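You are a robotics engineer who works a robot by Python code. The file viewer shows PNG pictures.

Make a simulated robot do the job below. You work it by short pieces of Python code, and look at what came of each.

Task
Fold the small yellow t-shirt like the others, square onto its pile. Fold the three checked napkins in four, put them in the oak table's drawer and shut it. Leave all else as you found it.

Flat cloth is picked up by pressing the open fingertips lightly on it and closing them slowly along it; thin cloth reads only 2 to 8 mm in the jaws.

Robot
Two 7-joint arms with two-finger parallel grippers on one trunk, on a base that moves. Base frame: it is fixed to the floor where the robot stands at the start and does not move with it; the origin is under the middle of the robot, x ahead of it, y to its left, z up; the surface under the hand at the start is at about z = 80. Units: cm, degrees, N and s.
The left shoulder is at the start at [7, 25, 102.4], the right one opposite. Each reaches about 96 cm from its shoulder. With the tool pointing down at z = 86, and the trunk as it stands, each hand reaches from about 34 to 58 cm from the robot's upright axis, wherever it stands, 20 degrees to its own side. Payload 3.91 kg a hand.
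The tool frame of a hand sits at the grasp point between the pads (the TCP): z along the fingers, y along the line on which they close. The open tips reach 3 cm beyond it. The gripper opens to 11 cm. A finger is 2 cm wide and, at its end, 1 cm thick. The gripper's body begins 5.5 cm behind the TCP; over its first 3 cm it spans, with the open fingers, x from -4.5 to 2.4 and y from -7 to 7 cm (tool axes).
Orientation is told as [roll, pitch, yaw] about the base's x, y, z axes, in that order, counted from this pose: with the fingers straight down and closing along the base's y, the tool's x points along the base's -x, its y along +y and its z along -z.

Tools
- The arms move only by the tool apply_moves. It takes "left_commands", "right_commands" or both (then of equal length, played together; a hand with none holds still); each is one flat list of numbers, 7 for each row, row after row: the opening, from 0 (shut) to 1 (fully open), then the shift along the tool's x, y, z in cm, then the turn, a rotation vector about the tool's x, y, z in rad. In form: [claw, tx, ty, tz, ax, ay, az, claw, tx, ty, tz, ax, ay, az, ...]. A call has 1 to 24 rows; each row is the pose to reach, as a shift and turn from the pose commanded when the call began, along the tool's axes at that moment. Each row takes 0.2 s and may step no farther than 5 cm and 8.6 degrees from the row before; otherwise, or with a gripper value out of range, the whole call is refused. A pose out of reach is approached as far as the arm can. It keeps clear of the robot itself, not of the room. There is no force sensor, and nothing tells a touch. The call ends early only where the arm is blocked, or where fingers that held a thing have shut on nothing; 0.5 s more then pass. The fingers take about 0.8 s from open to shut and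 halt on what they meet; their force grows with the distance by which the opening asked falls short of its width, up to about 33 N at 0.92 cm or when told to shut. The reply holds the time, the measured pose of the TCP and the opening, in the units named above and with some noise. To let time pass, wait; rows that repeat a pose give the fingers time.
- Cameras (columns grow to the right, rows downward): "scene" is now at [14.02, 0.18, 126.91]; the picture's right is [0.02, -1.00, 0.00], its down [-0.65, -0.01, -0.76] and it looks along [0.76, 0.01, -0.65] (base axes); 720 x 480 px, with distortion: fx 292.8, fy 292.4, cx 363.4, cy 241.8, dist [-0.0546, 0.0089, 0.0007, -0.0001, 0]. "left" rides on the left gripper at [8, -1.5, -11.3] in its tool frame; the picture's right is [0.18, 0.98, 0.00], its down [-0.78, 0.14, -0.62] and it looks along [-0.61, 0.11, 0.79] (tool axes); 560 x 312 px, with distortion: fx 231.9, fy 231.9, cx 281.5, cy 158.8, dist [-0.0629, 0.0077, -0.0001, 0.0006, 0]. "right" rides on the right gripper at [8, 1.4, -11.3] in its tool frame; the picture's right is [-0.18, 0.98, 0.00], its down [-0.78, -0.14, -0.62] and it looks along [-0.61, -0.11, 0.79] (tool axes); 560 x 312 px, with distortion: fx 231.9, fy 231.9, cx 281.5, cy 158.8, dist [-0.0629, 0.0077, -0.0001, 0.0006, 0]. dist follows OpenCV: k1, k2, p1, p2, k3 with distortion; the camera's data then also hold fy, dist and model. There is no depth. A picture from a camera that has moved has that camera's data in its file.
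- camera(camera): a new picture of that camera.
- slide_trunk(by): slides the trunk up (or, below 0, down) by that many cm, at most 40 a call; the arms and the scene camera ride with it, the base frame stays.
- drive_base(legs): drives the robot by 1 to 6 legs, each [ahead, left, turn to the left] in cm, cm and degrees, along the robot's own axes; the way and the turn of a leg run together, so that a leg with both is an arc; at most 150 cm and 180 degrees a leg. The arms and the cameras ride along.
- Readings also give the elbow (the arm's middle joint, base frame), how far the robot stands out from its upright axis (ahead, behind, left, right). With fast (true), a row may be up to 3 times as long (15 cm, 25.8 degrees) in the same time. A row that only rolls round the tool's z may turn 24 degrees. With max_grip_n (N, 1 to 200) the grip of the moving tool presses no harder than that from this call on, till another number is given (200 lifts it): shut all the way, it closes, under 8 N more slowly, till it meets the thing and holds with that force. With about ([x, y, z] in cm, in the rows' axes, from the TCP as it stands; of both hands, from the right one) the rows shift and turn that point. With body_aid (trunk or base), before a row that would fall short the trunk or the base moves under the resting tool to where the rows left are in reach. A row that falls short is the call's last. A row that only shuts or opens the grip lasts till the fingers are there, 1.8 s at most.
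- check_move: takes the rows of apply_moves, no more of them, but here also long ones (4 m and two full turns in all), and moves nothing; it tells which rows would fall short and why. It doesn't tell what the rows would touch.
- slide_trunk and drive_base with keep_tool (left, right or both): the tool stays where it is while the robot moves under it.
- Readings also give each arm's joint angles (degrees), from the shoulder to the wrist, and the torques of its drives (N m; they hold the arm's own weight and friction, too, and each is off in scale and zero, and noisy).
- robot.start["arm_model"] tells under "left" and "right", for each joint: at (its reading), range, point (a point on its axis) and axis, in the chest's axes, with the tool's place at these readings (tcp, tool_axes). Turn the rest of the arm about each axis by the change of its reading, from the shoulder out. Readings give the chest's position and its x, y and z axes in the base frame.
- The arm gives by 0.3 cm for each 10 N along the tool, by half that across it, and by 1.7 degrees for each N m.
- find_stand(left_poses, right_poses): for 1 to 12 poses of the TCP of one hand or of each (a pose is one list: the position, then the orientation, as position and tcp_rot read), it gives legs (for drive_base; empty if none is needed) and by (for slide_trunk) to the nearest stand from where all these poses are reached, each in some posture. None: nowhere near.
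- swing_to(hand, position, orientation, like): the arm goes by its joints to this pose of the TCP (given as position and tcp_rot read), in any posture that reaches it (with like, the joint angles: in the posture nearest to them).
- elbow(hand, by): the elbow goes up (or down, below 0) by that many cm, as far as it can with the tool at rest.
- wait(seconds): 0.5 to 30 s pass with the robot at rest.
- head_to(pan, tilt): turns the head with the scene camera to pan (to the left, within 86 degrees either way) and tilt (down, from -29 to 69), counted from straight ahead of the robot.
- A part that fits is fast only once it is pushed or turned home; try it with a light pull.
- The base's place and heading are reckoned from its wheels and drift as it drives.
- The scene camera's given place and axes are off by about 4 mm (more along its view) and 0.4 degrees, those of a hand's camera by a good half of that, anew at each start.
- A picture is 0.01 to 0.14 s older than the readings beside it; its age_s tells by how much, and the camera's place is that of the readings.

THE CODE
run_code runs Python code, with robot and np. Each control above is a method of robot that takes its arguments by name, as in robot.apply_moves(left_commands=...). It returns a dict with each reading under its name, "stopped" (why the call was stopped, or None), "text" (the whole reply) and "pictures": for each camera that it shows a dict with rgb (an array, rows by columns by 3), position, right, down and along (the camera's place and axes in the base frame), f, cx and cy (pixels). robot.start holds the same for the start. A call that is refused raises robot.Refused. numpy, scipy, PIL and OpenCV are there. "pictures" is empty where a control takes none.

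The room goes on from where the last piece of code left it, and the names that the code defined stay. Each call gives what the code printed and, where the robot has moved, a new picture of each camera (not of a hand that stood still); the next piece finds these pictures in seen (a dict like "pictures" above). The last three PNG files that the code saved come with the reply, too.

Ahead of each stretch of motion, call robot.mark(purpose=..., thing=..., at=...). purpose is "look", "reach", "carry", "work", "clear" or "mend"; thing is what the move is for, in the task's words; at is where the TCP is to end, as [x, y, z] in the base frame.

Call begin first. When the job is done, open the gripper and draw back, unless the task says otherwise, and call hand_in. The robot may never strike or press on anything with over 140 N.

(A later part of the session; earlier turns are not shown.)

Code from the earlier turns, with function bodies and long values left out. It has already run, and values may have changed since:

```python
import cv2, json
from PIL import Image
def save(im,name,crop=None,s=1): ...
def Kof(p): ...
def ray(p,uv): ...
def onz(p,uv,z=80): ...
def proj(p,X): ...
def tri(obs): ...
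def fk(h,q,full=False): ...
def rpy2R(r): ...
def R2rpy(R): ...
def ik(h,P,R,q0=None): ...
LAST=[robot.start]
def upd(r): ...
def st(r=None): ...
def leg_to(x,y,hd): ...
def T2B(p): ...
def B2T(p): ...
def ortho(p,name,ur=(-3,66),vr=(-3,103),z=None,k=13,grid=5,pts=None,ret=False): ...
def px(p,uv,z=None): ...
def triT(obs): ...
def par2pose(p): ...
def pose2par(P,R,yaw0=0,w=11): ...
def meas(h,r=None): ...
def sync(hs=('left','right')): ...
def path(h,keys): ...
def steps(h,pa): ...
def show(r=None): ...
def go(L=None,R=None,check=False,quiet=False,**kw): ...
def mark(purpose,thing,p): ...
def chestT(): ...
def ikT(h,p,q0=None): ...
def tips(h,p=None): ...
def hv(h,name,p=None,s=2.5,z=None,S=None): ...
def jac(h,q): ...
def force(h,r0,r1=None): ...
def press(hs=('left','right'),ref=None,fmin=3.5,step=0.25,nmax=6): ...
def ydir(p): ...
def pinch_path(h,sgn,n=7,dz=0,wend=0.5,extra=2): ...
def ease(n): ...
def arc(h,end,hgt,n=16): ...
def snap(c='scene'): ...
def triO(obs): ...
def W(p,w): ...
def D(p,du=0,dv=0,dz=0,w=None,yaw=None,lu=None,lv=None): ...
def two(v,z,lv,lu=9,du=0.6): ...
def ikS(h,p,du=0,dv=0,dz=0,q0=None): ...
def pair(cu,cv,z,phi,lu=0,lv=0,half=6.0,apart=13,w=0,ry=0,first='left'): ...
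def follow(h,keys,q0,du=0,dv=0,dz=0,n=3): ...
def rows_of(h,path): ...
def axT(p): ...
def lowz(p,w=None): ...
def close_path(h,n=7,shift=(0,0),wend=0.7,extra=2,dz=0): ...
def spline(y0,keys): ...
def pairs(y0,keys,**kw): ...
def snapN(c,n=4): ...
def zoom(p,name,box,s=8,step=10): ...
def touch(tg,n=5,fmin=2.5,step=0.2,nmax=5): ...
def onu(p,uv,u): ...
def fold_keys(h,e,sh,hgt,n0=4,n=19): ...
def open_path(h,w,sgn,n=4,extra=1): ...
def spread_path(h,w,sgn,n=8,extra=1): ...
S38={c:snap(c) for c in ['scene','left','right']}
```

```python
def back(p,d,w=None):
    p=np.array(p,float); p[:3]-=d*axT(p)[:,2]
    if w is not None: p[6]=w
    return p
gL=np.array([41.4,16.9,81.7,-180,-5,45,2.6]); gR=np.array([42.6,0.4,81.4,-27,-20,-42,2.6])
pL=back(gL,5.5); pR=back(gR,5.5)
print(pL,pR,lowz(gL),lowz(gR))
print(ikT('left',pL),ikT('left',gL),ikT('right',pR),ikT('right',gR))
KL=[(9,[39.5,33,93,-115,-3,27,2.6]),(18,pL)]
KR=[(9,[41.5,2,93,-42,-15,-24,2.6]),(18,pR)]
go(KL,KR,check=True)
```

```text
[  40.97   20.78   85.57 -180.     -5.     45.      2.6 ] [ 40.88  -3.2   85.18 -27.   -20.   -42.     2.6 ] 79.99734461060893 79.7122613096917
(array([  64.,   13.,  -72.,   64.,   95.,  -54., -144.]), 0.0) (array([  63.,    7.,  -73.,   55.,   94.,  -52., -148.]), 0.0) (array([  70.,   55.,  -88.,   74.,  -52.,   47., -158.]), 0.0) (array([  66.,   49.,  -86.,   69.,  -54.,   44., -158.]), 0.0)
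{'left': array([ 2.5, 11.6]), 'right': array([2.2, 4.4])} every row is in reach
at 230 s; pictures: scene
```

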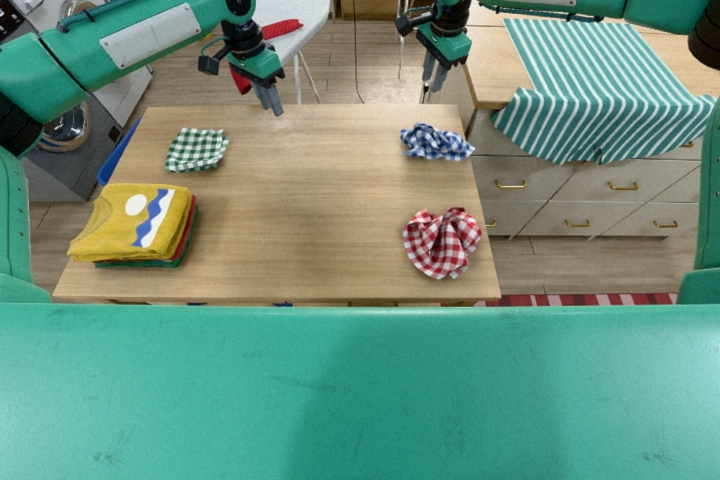

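```python
mark('reach','blue checked napkin',gL)
go(KL,KR)
S39={c:snap(c) for c in ['scene','left','right']}
hv('left','l.png',S=S39,z=81.5); hv('right','r.png',S=S39,z=81.3)
```

```text
stopped: None t 235.0
l meas [  41.     20.99   85.55 -179.96   -5.25   44.79    2.66] cmd [  40.97   20.78   85.57 -180.     -5.     45.      2.6 ] 
   q [64.0, 14.0, -72.2, 64.5, 94.1, -53.8, -144.3] tq [29.12, -1.88, 9.09, 3.57, 0.33, 0.81, -0.06]
r meas [ 40.81  -3.07  85.2  -27.33 -20.06 -41.74   2.53] cmd [ 40.88  -3.2   85.18 -27.   -20.   -42.     2.6 ] 
   q [72.9, 55.7, -92.6, 74.6, -49.2, 44.4, -158.7] tq [30.18, 5.45, 11.6, 1.78, 0.44, -0.48, 0.3]
at 235 s; pictures: scene, right, left, l.png, r.png
```

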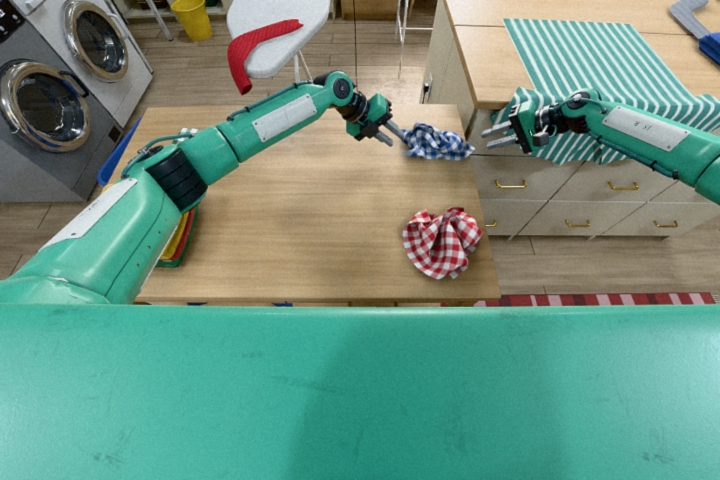

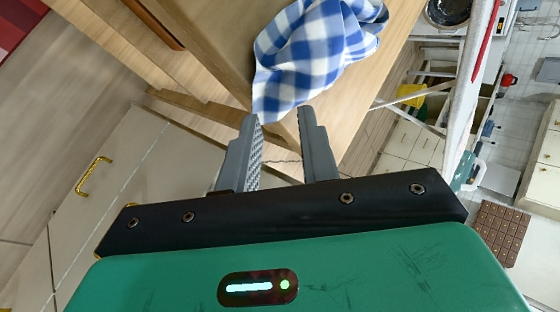

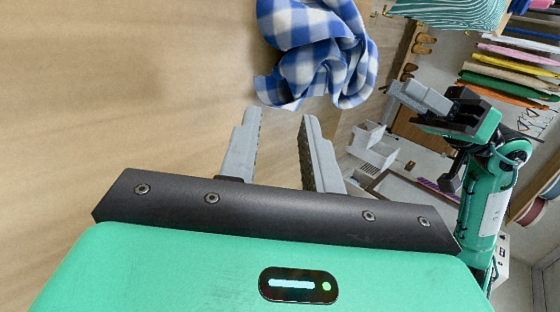

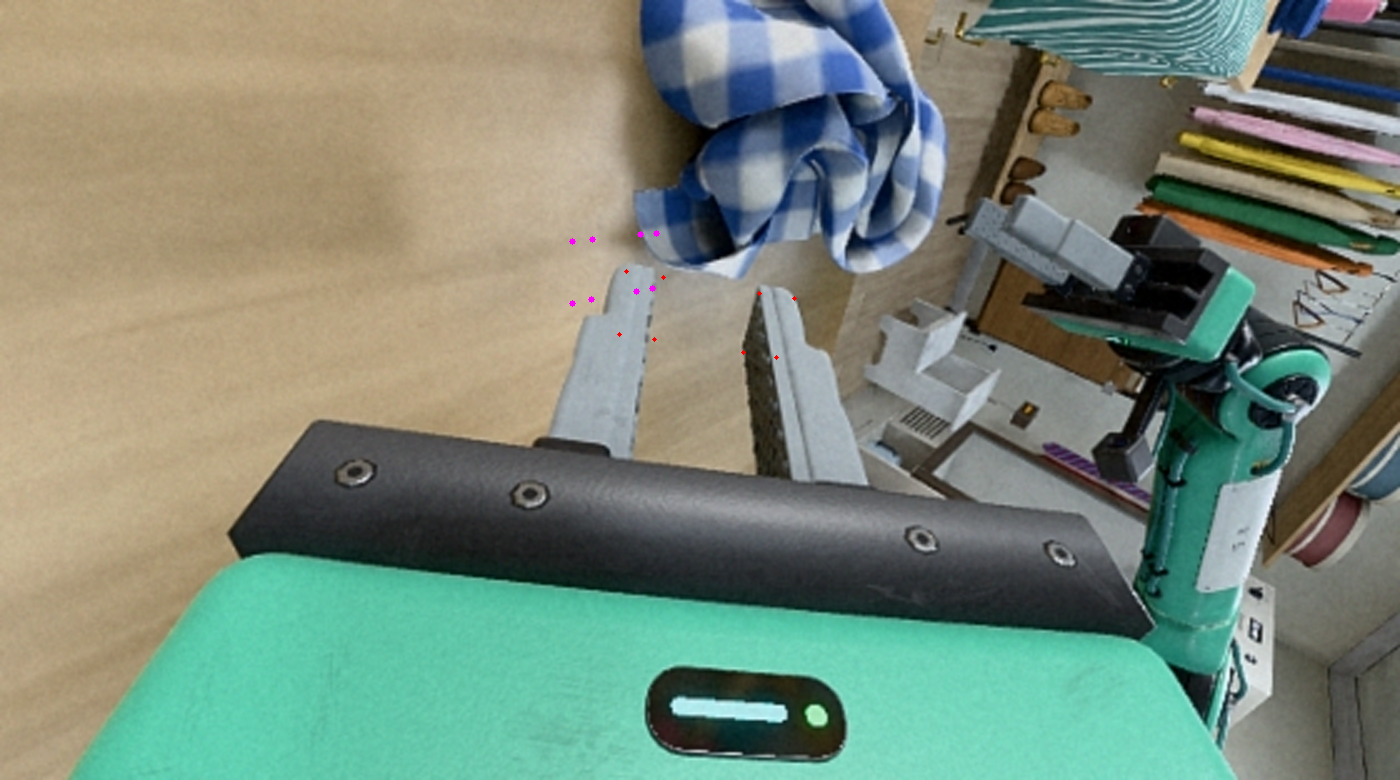

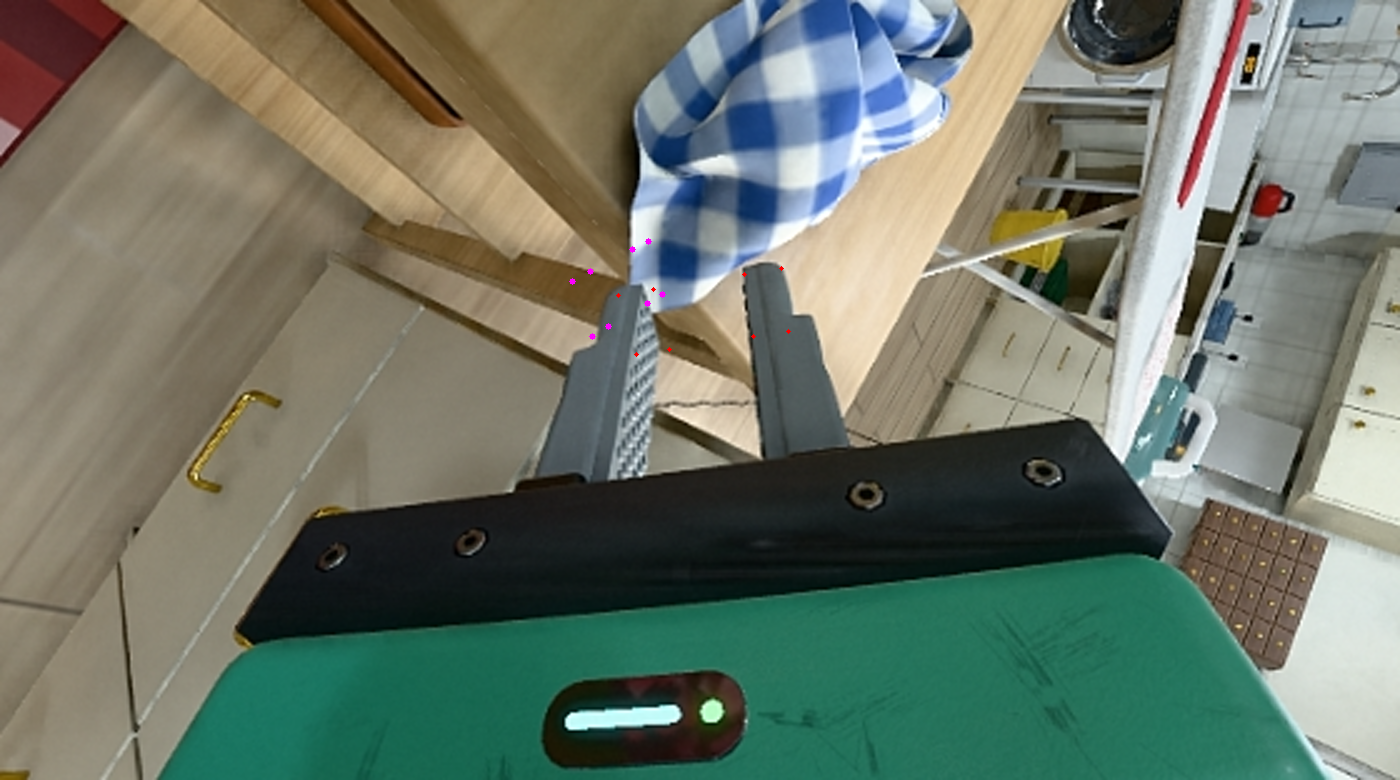

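```python
zoom(S39['left'],'a.png',(240,30,385,130),s=9); zoom(S39['right'],'b.png',(235,20,365,140),s=9)
print('C3',triT([(S38['right'],(254.5,5.5)),(S39['left'],(253.2,76))]))
print('C3 l/w',triT([(S38['right'],(243.5,4)),(S39['left'],(255,92))]))
print('C3 l/d',triT([(S38['right'],(252,16.5)),(S39['left'],(265,75))]))
print('C4',triT([(S39['right'],(260.2,125.3)),(S38['scene'],(474.5,148.5))]),triT([(S39['right'],(260.2,125.3)),(S38['right'],(228,140.5))]))
```

```text
C3 (array([42.01, 17.88, 78.26]), array([0.34, 0.34]))
C3 l/w (array([40.57, 17.64, 78.49]), array([0.26, 0.26]))
C3 l/d (array([42.05, 16.6 , 78.5 ]), array([0.36, 0.36]))
C4 (array([43.92, -2.45, 80.2 ]), array([0.33, 0.33])) (array([43.08, -2.39, 80.13]), array([0.42, 0.42]))
at 235 s; pictures: a.png, b.png
```

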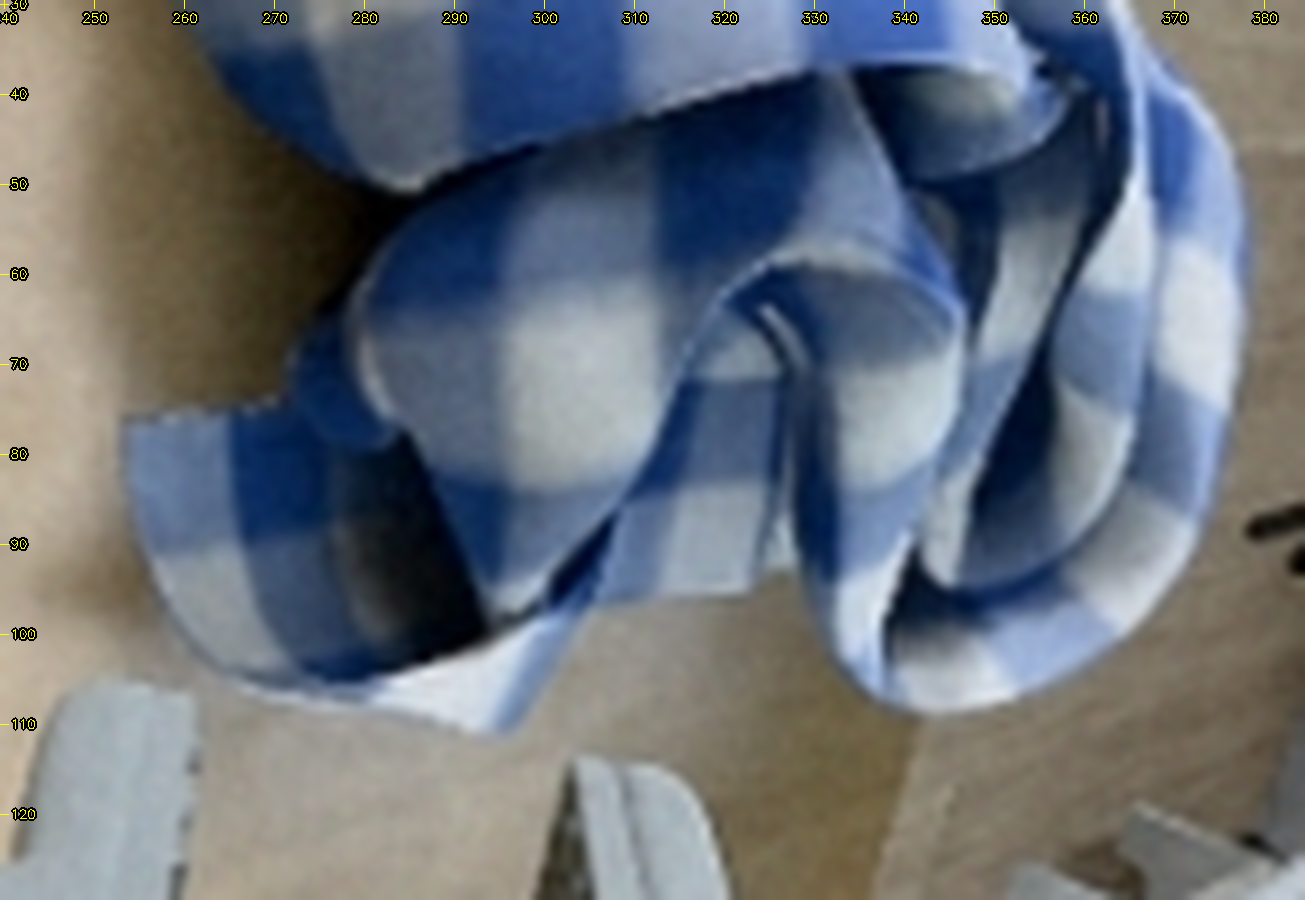

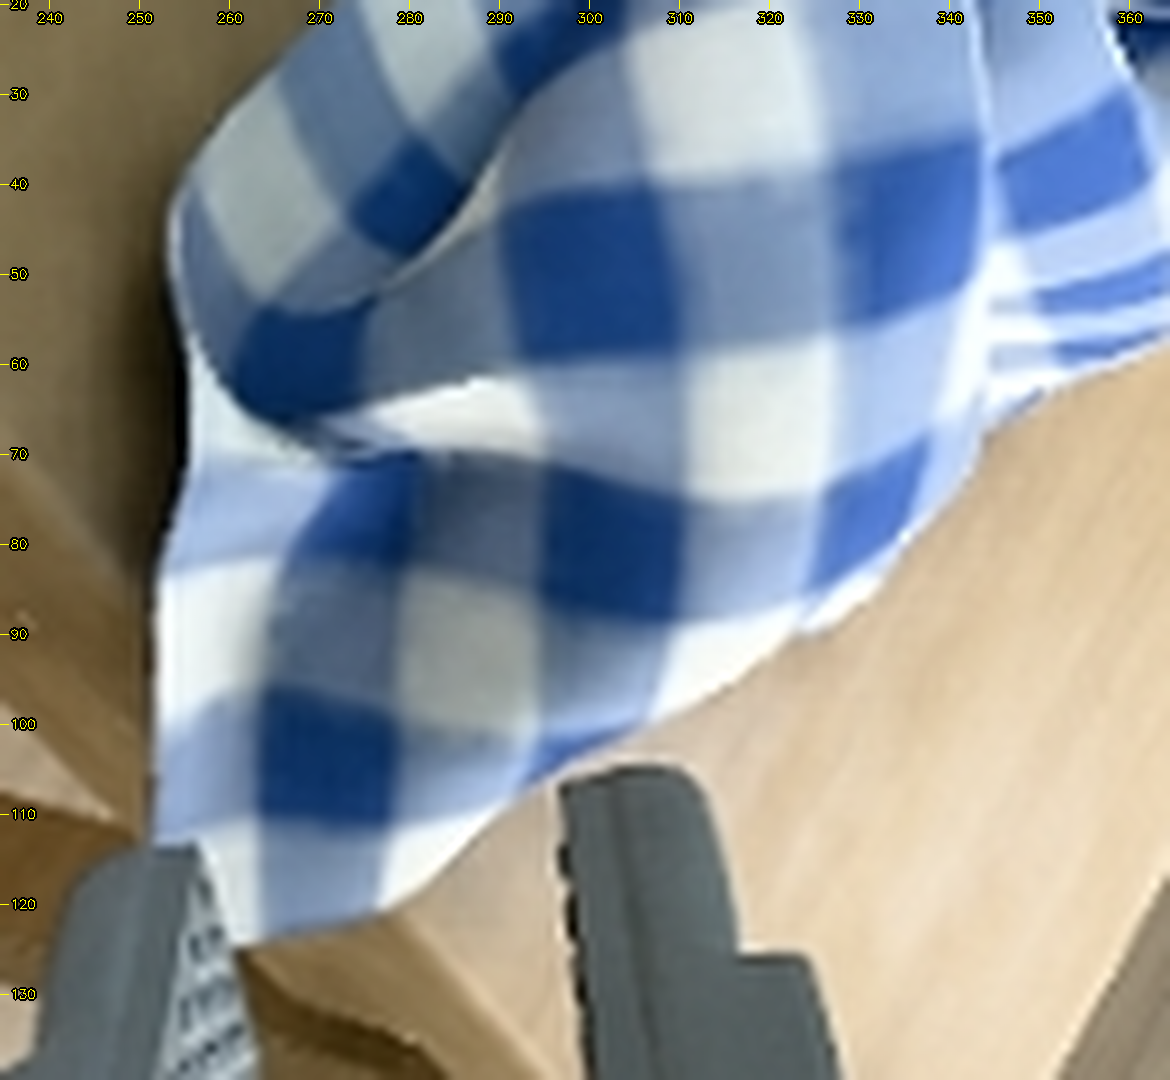

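```python
print('C3',triT([(S38['scene'],(402.5,151)),(S39['left'],(253.2,76))]),triT([(S38['scene'],(402.5,151)),(S39['left'],(253.2,76)),(S38['right'],(254.5,5.5))]))
for z in (80.4,81,81.6,82.2):
    print(z,'L',px(S39['left'],(253.2,76),z),px(S39['left'],(255,91),z),px(S39['left'],(264,105),z),'R38',px(S38['right'],(254.5,5.5),z),'sc',px(S38['scene'],(402.5,151),z))
for z in (80,80.4,81,81.6):
    print(z,'R',px(S39['right'],(254,124.8),z),px(S39['right'],(252,83),z),px(S39['right'],(278,120.5),z),'sc',px(S38['scene'],(474.5,148.5),z))
print('table edge',[px(S39['right'],q) for q in [(240,75.5),(220,57),(200,37)]])
print(B2T(S39['left']['position']),B2T(S39['right']['position']),B2T(S38['right']['position']))
zoom(S39['scene'],'a.png',(370,110,510,175),s=10)
```

```text
C3 (array([42.95, 18.66, 79.98]), array([0.42, 0.42])) (array([42.38, 18.48, 80.03]), array([0.64, 0.67, 0.85]))
80.4 L [43.01 19.53 80.4 ] [41.7  19.19 80.4 ] [40.21 17.94 80.4 ] R38 [41.56 18.23 80.4 ] sc [42.92 18.38 80.4 ]
81 L [43.21 20.05 81.  ] [41.95 19.73 81.  ] [40.53 18.52 81.  ] R38 [41.52 18.29 81.  ] sc [42.31 18.49 81.  ]
81.6 L [43.4  20.57 81.6 ] [42.2  20.26 81.6 ] [40.84 19.1  81.6 ] R38 [41.48 18.34 81.6 ] sc [41.71 18.59 81.6 ]
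82.2 L [43.6  21.09 82.2 ] [42.45 20.79 82.2 ] [41.15 19.68 82.2 ] R38 [41.44 18.4  82.2 ] sc [41.11 18.7  82.2 ]
80 R [42.99 -2.9  80.  ] [40.26 -0.36 80.  ] [45.27 -0.79 80.  ] sc [44.59 -2.62 80.  ]
80.4 R [42.67 -3.02 80.4 ] [40.   -0.54 80.4 ] [44.88 -0.96 80.4 ] sc [44.18 -2.41 80.4 ]
81 R [42.18 -3.21 81.  ] [39.61 -0.82 81.  ] [44.31 -1.22 81.  ] sc [43.56 -2.1  81.  ]
81.6 R [41.68 -3.39 81.6 ] [39.22 -1.1  81.6 ] [43.73 -1.49 81.6 ] sc [42.94 -1.78 81.6 ]
table edge [array([38.75, -0.89, 80.3 ]), array([36.57, -1.14, 80.3 ]), array([34.66, -1.28, 80.3 ])]
[47.96 32.38 95.29] [29.59 -7.94 96.37] [ 39.36  21.23 112.68]
at 235 s; pictures: a.png
```

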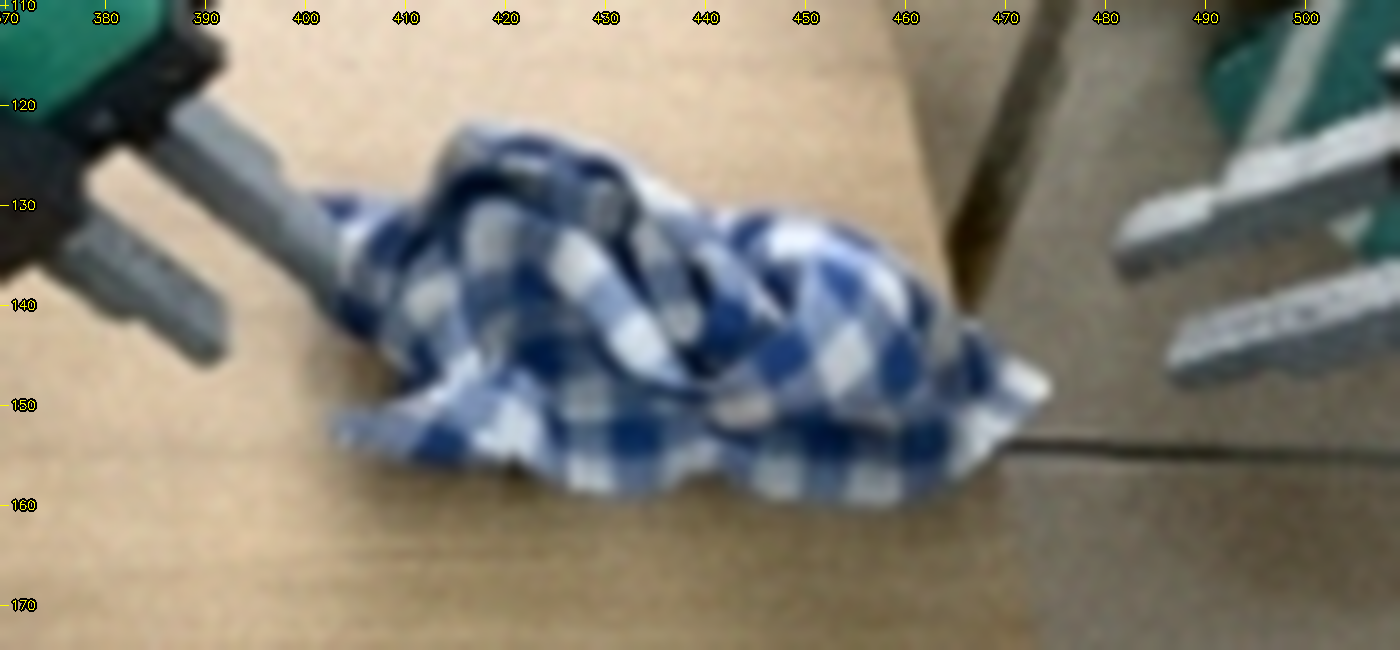

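```python
gL=np.array([41.9,19.2,83.6,-180,-4,1,2.4]); gR=np.array([43.0,-1.2,80.7,-27,-20,-42,4.0])
KL=[(10,gL)]; KR=[(5,D(gR,-1.3,-2.8,0.7)),(10,gR)]
print(ikT('left',D(gL,dz=-3.4)))
go(KL,KR,check=True)
mark('reach','blue checked napkin',gR)
go(KL,KR)
S40={c:snap(c) for c in ['scene','left','right']}
hv('left','l.png',S=S40); hv('right','r.png',S=S40,z=80.3)
```

```text
(array([  75.,  -11.,  -91.,   36.,   78.,  -76., -132.]), 0.0)
{'left': array([0.6, 6.5]), 'right': array([1.1, 0. ])} every row is in reach
stopped: None t 237.3
l meas [  42.01   19.39   83.62 -179.96   -4.3     0.99    2.37] cmd [  41.9   19.2   83.6 -180.    -4.     1.     2.4] 
   q [78.0, -8.0, -91.5, 41.8, 79.0, -77.6, -129.0] tq [30.45, -2.61, 7.11, 0.66, -0.38, 0.45, -0.01]
r meas [ 42.98  -1.05  80.71 -26.99 -20.05 -42.08   3.84] cmd [ 43.   -1.2  80.7 -27.  -20.  -42.    4. ] 
   q [68.3, 49.3, -90.5, 66.8, -48.1, 43.7, -163.0] tq [31.11, 7.8, 10.75, 1.68, 0.43, -0.5, 0.24]
at 237 s; pictures: scene, right, left, l.png, r.png
```

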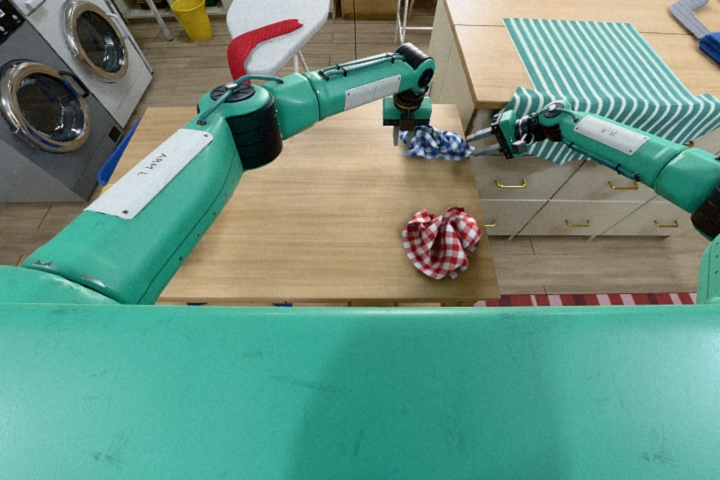

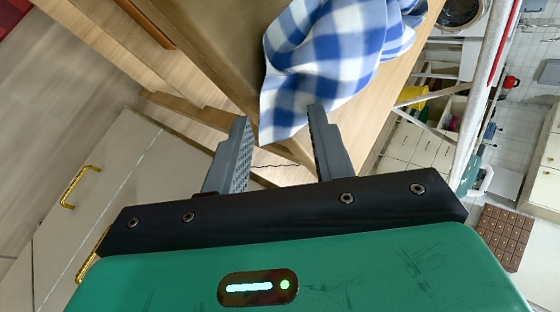

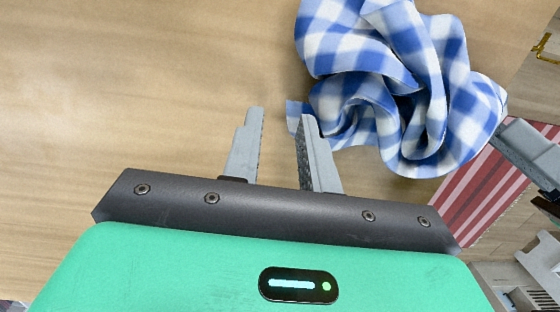

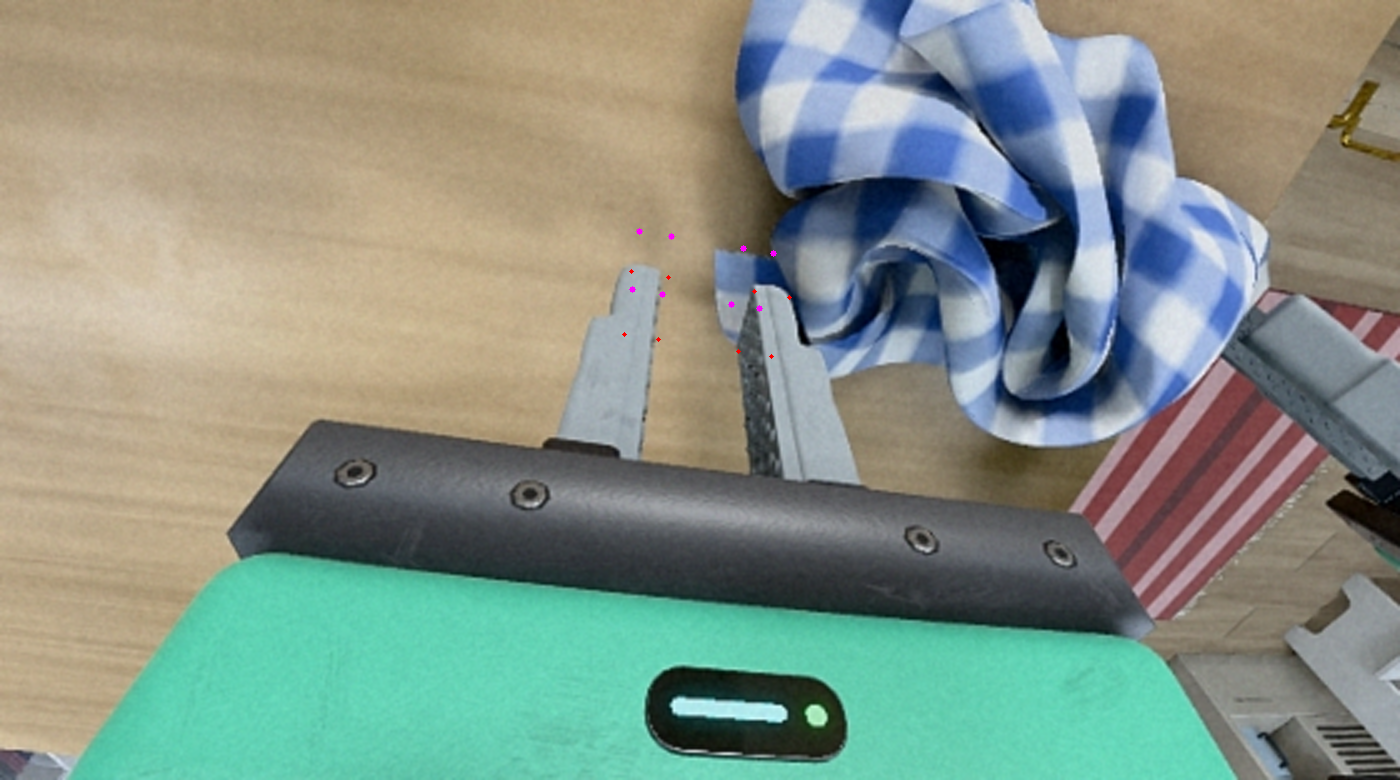

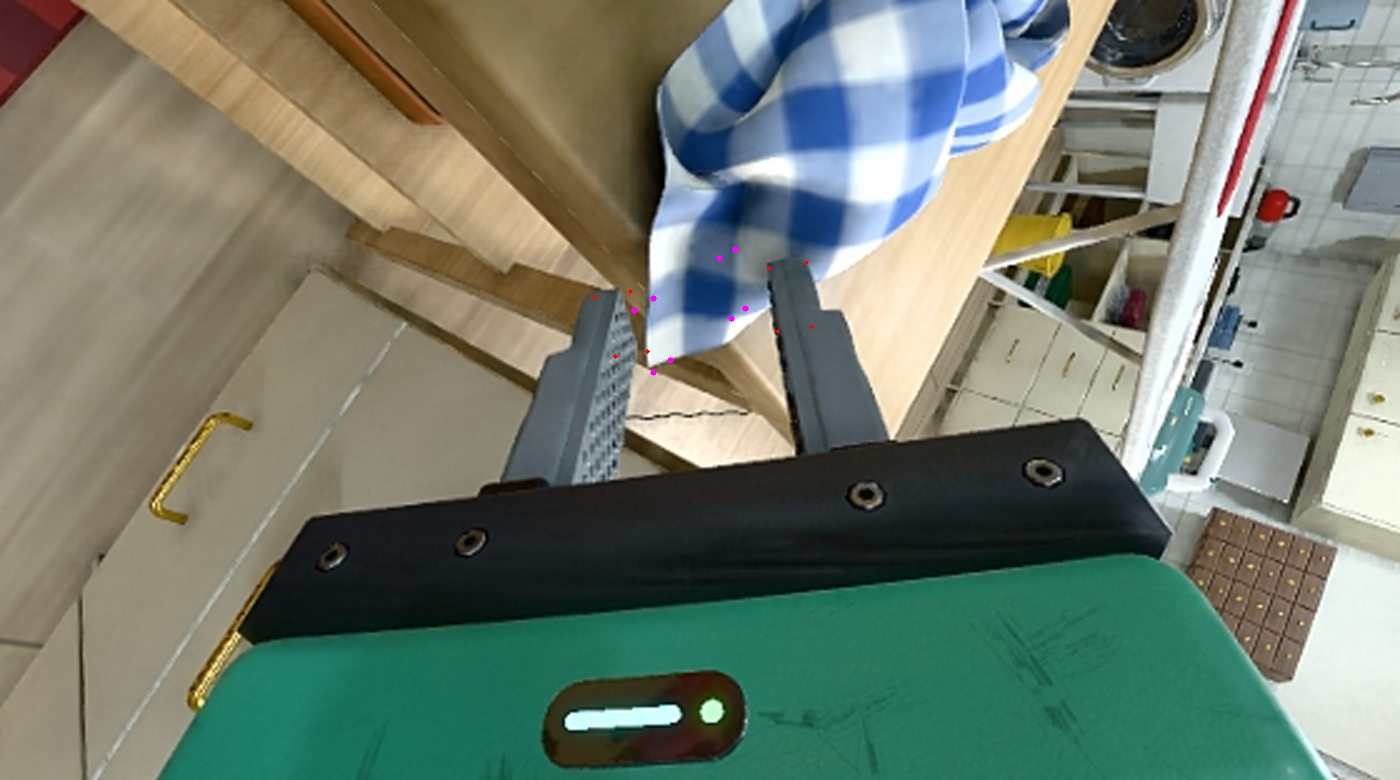

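```python
print('C3',triT([(S39['left'],(253.2,76)),(S40['left'],(285.6,99.8))]),px(S40['left'],(285.6,99.8),80.4))
print('C4',triT([(S39['right'],(253.5,125.3)),(S40['right'],(259,146.3))]))
print('C4 b',triT([(S39['right'],(262.8,124.2)),(S40['right'],(269,142.5))]),triT([(S39['right'],(252,83)),(S40['right'],(260.5,92))]))
print(tips('right')); print(tips('left'))
zoom(S40['left'],'a.png',(240,70,370,170),s=9); zoom(S40['right'],'b.png',(220,70,350,170),s=9)
```

```text
C3 (array([42.74, 19.07, 79.89]), array([0.09, 0.09])) [42.82 19.12 80.4 ]
C4 (array([42.19, -3.31, 80.89]), array([0.08, 0.08]))
C4 b (array([44.23, -2.17, 79.46]), array([0.11, 0.11])) (array([38.81, -1.43, 82.22]), array([0.04, 0.04]))
[[ 76.86 -48.65  79.3 ]
 [ 75.56 -47.13  79.33]
 [ 76.33 -49.09  78.57]
 [ 75.03 -47.57  78.61]
 [ 78.9  -46.98  82.08]
 [ 77.6  -45.46  82.12]
 [ 79.43 -46.54  82.81]
 [ 78.13 -45.02  82.85]]
[[ 83.86 -26.38  83.52]
 [ 85.7  -27.15  83.67]
 [ 84.25 -25.46  83.51]
 [ 86.09 -26.23  83.66]
 [ 82.94 -28.56  83.56]
 [ 84.77 -29.33  83.71]
 [ 82.55 -29.48  83.58]
 [ 84.38 -30.26  83.73]]
at 237 s; pictures: a.png, b.png
```

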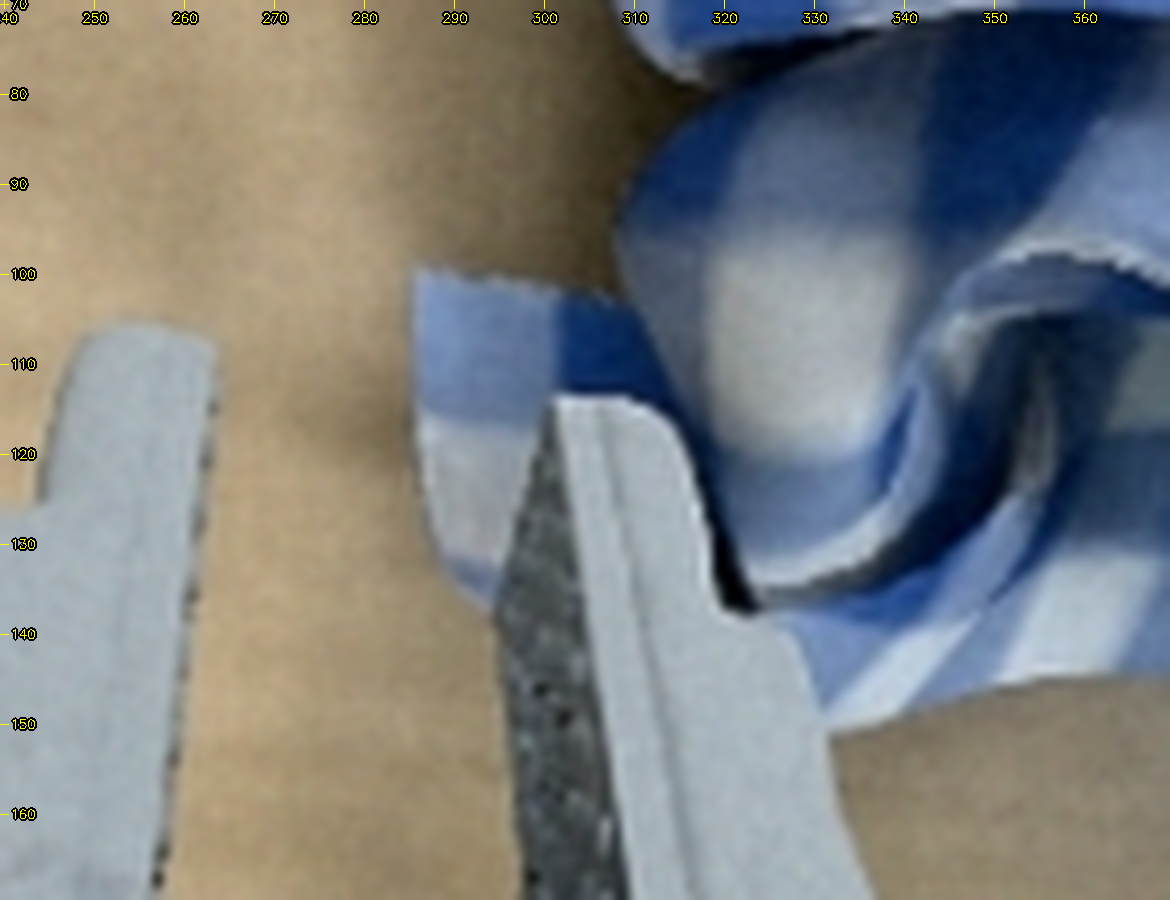

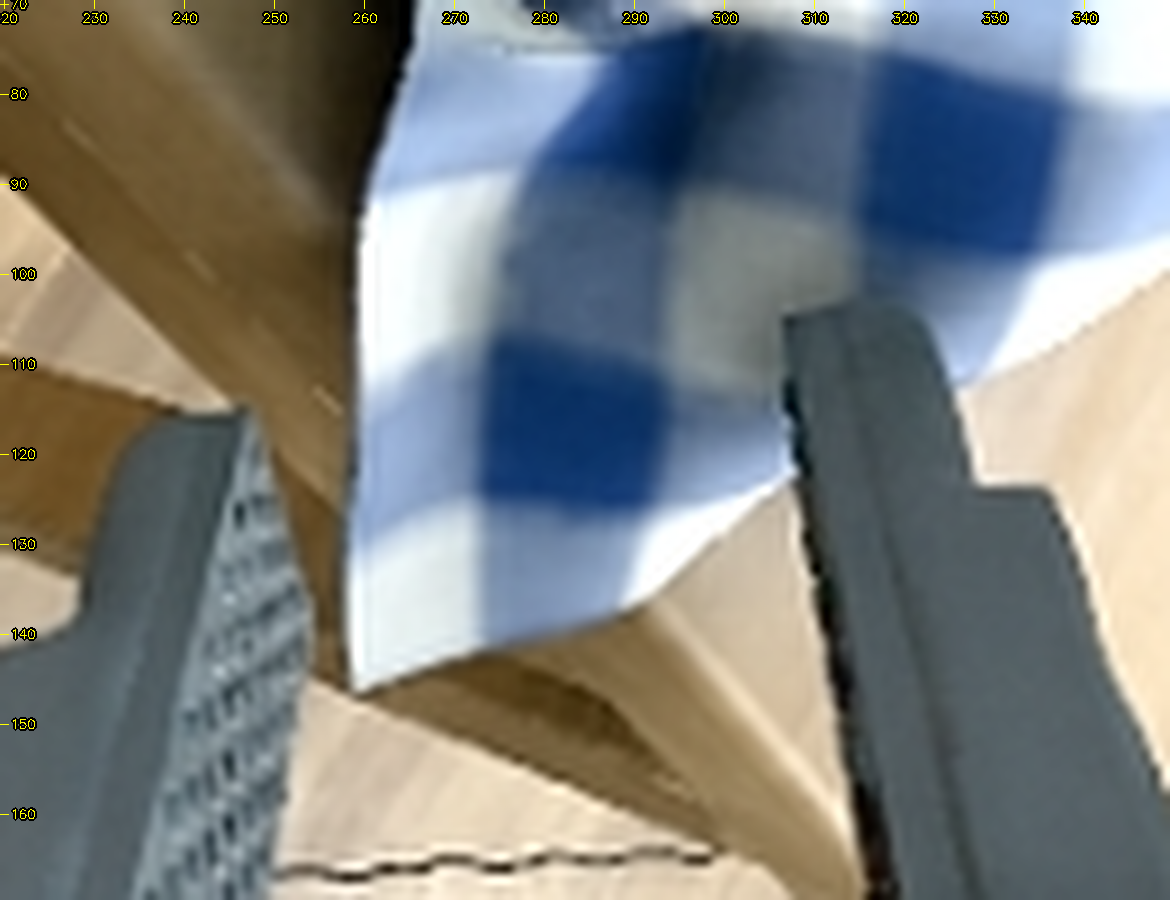

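```python
mark('reach','blue checked napkin',[41.9,18.5,80.2,-180,-4,0,0])
ref=LAST[0]
go([(3,[41.85,19.1,81.4,-180,-4,0.5,2.4]),(5,[41.85,18.45,80.9,-180,-4,0,2.4]),(7,[41.85,18.45,80.15,-180,-4,0,2.4])],None,quiet=True)
print(meas('left'),force('left',ref))
if force('left',ref)[2]<2.5: press(['left'],ref=ref,fmin=2.5,step=0.2,nmax=4)
S41={'left':snap('left')}; hv('left','l.png',S=S41); zoom(S41['left'],'a.png',(240,70,370,170),s=9)
```

```text
[  42.     18.6    80.33 -180.02   -4.2     0.1     2.37] [ 1.74 -0.95  4.6 ]
at 239 s; pictures: scene, left, l.png, a.png
```

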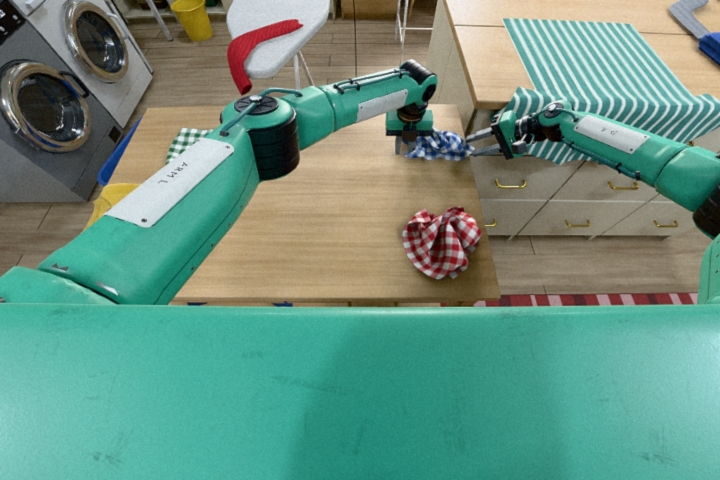

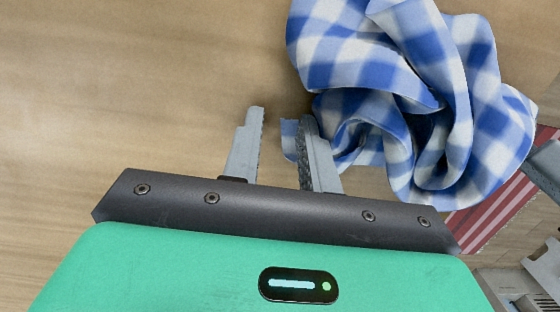

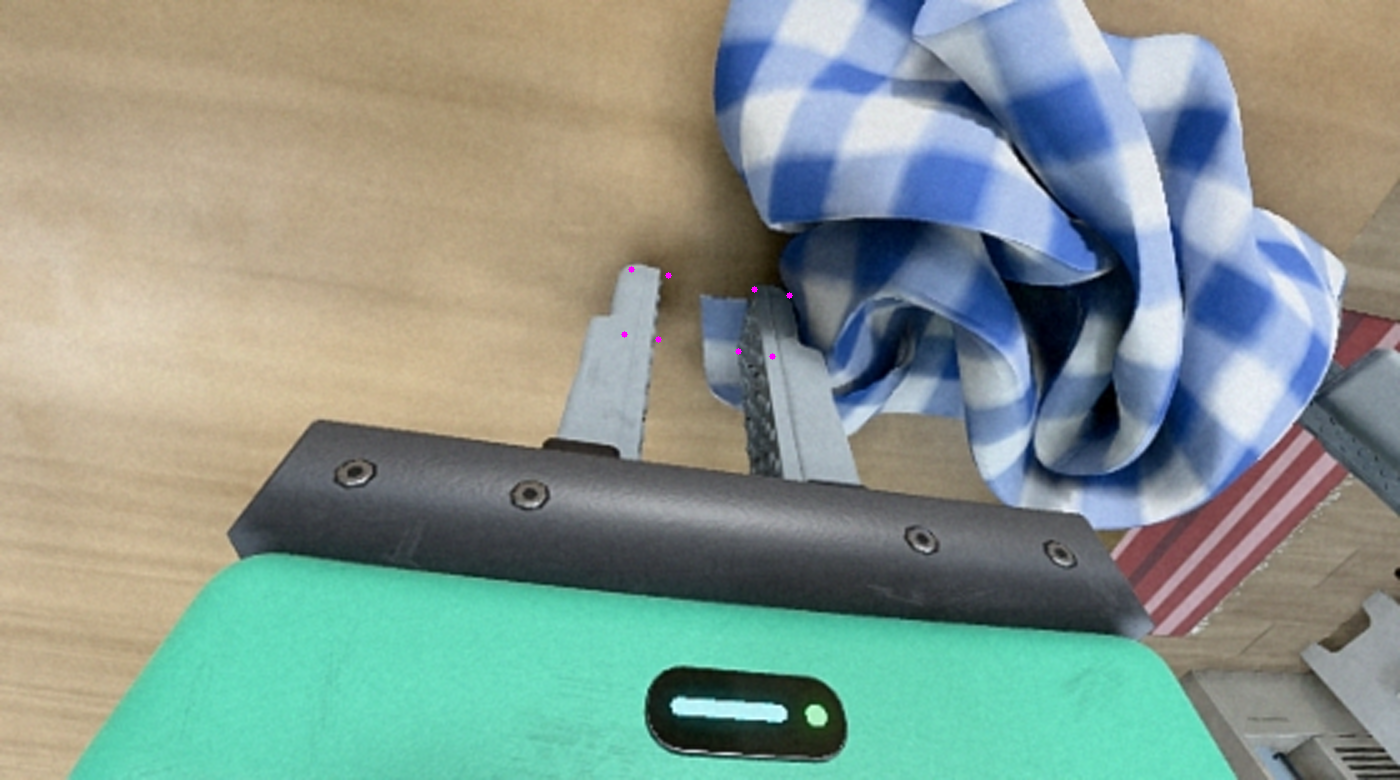

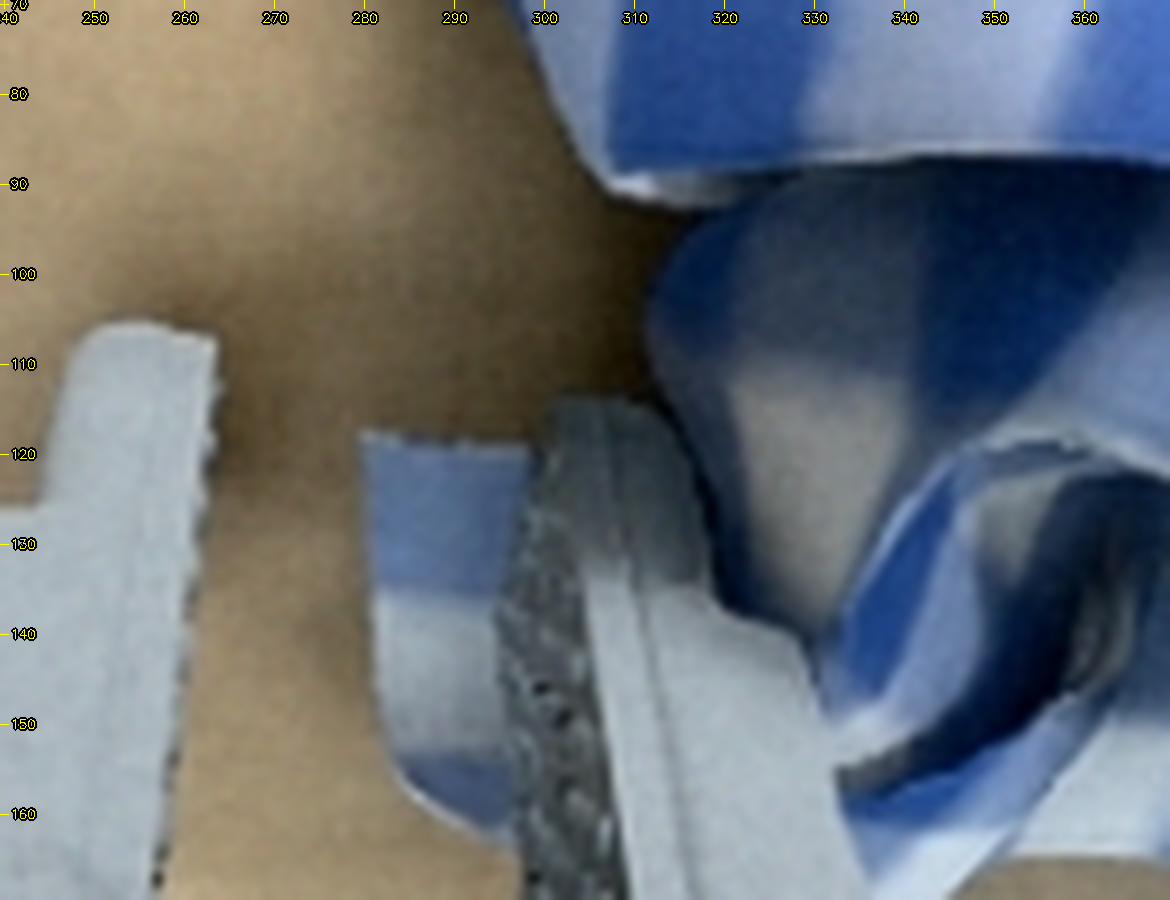

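```python
PL=pinch_path('left',1,n=7); print(PL[[0,3,-1]])
mark('work','blue checked napkin',PL[-1])
KR=[(7,[43.05,-0.85,81.25,-27,-20,-42,0])]
go(PL,KR)
S42={c:snap(c) for c in ['left','right']}
zoom(S42['left'],'a.png',(230,70,360,170),s=8); zoom(S42['right'],'b.png',(220,70,350,170),s=8)
```

```text
[[  41.85   18.28   80.15 -180.     -4.      0.      2.06]
 [  41.85   17.76   80.15 -180.     -4.      0.      1.03]
 [  41.85   17.5    80.15 -180.     -4.      0.      0.  ]]
stopped: None t 241.5
l meas [  41.99   17.68   80.34 -180.02   -3.8     0.1     0.  ] cmd [  41.85   17.5    80.15 -180.     -4.      0.      0.  ] 
   q [75.8, -14.2, -93.8, 31.2, 80.1, -75.2, -132.9] tq [27.31, -3.45, 4.48, 0.91, -0.19, 0.4, 0.13]
r meas [ 42.97  -0.72  81.31 -27.03 -19.85 -41.84   0.16] cmd [ 43.05  -0.85  81.25 -27.   -20.   -42.     0.  ] 
   q [70.1, 49.4, -92.6, 67.5, -47.4, 43.2, -162.2] tq [31.98, 6.9, 10.98, 1.62, 0.52, -0.3, 0.27]
at 242 s; pictures: scene, right, left, a.png, b.png
```

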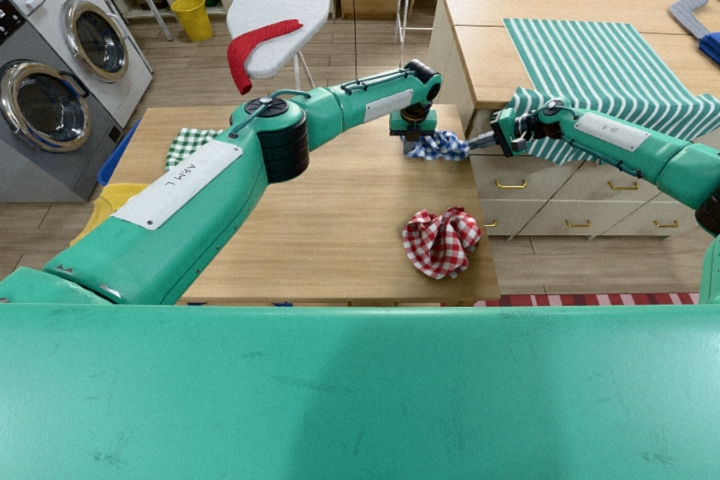

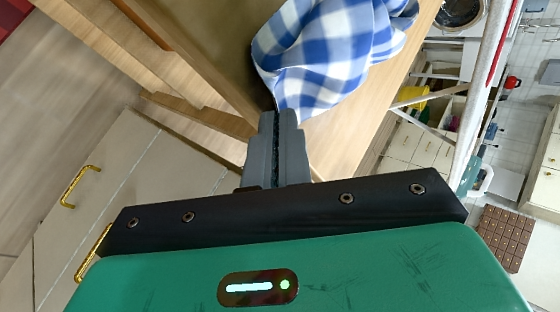

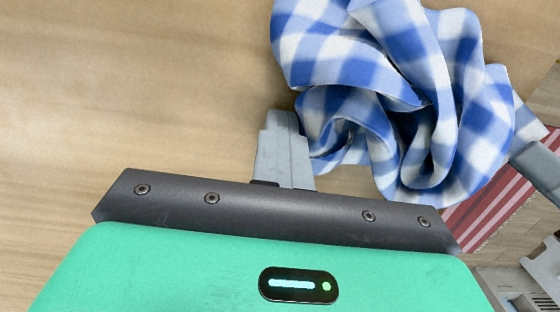

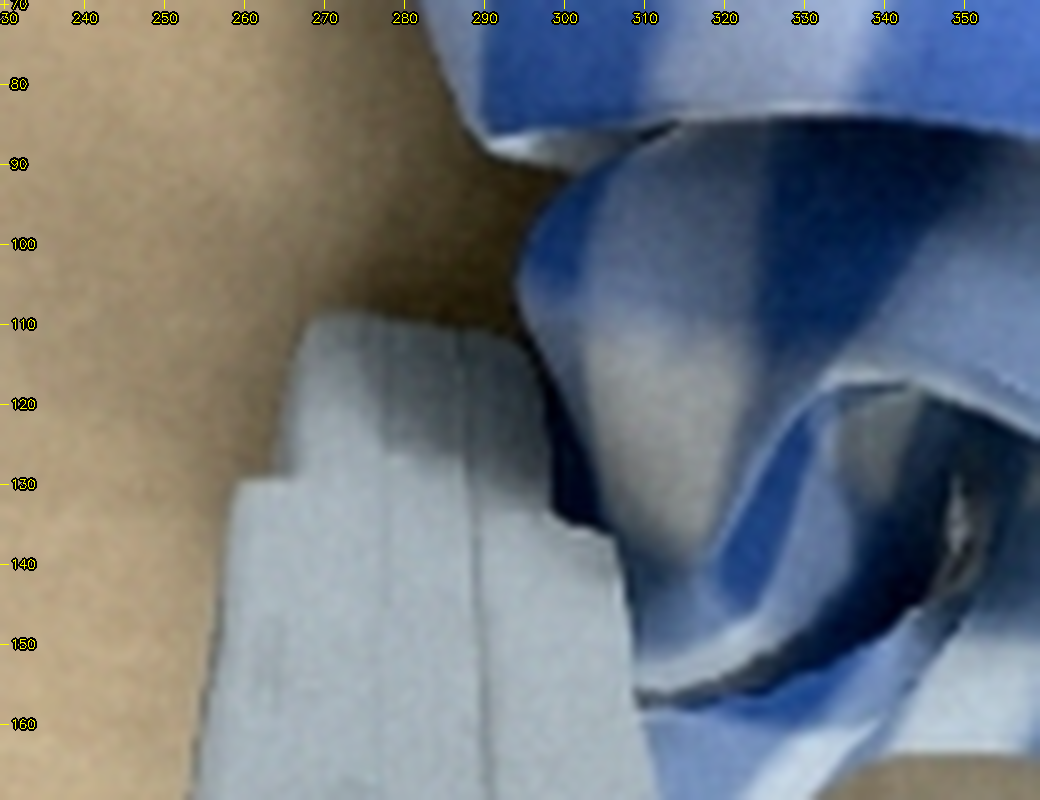

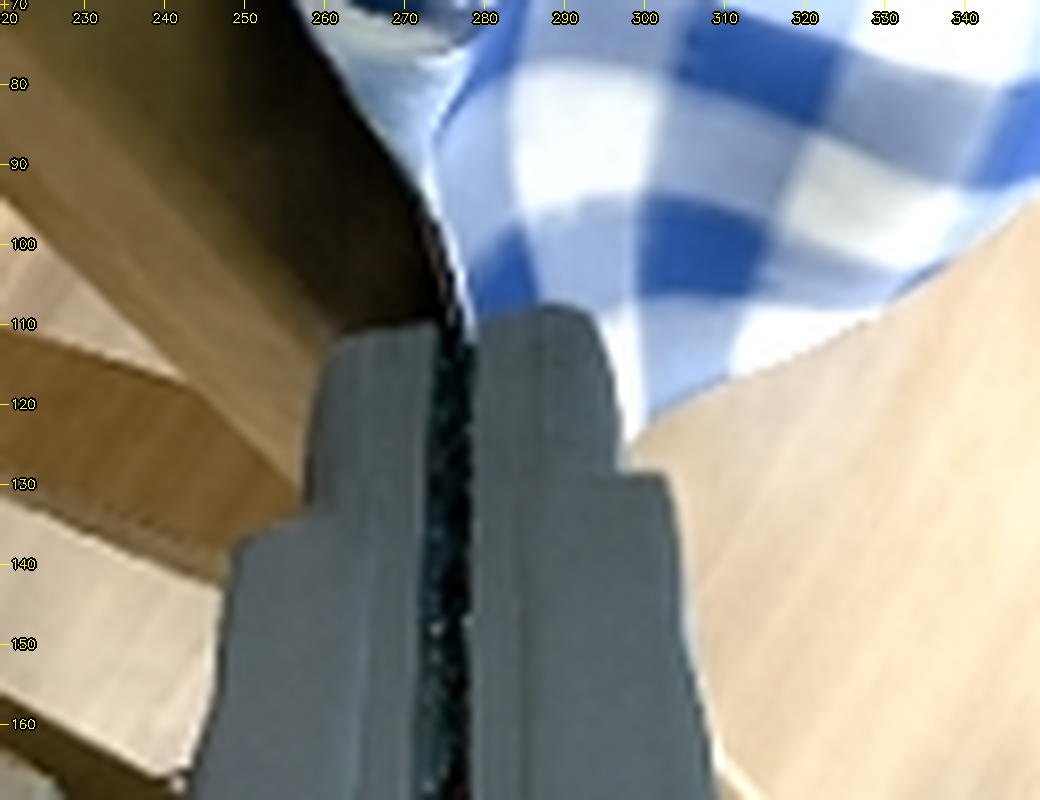

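```python
PL=spread_path('left',2.9,-1,n=6); print(PL[[0,-1]])
mark('mend','blue checked napkin',PL[-1])
go(PL,None)
S43={c:snap(c) for c in ['left']}
zoom(S43['left'],'a.png',(230,70,360,170),s=8)
```

```text
[[  41.85   17.14   80.15 -180.     -4.      0.      0.48]
 [  41.85   16.05   80.15 -180.     -4.      0.      2.9 ]]
stopped: None t 243.0
l meas [  42.03   16.25   80.33 -179.92   -3.9    -0.01    2.88] cmd [  41.85   16.05   80.15 -180.     -4.      0.      2.9 ] 
   q [75.4, -17.9, -93.3, 25.3, 80.0, -75.0, -135.0] tq [25.72, -3.61, 3.67, 0.28, -0.05, 0.53, 0.09]
r meas [ 42.97  -0.74  81.32 -27.03 -19.85 -41.84   0.16] cmd [ 43.05  -0.85  81.25 -27.   -20.   -42.     0.  ] 
   q [70.1, 49.3, -92.6, 67.5, -47.4, 43.2, -162.2] tq [31.6, 5.05, 10.49, 1.2, 0.47, -0.29, 0.21]
at 243 s; pictures: scene, left, a.png
```

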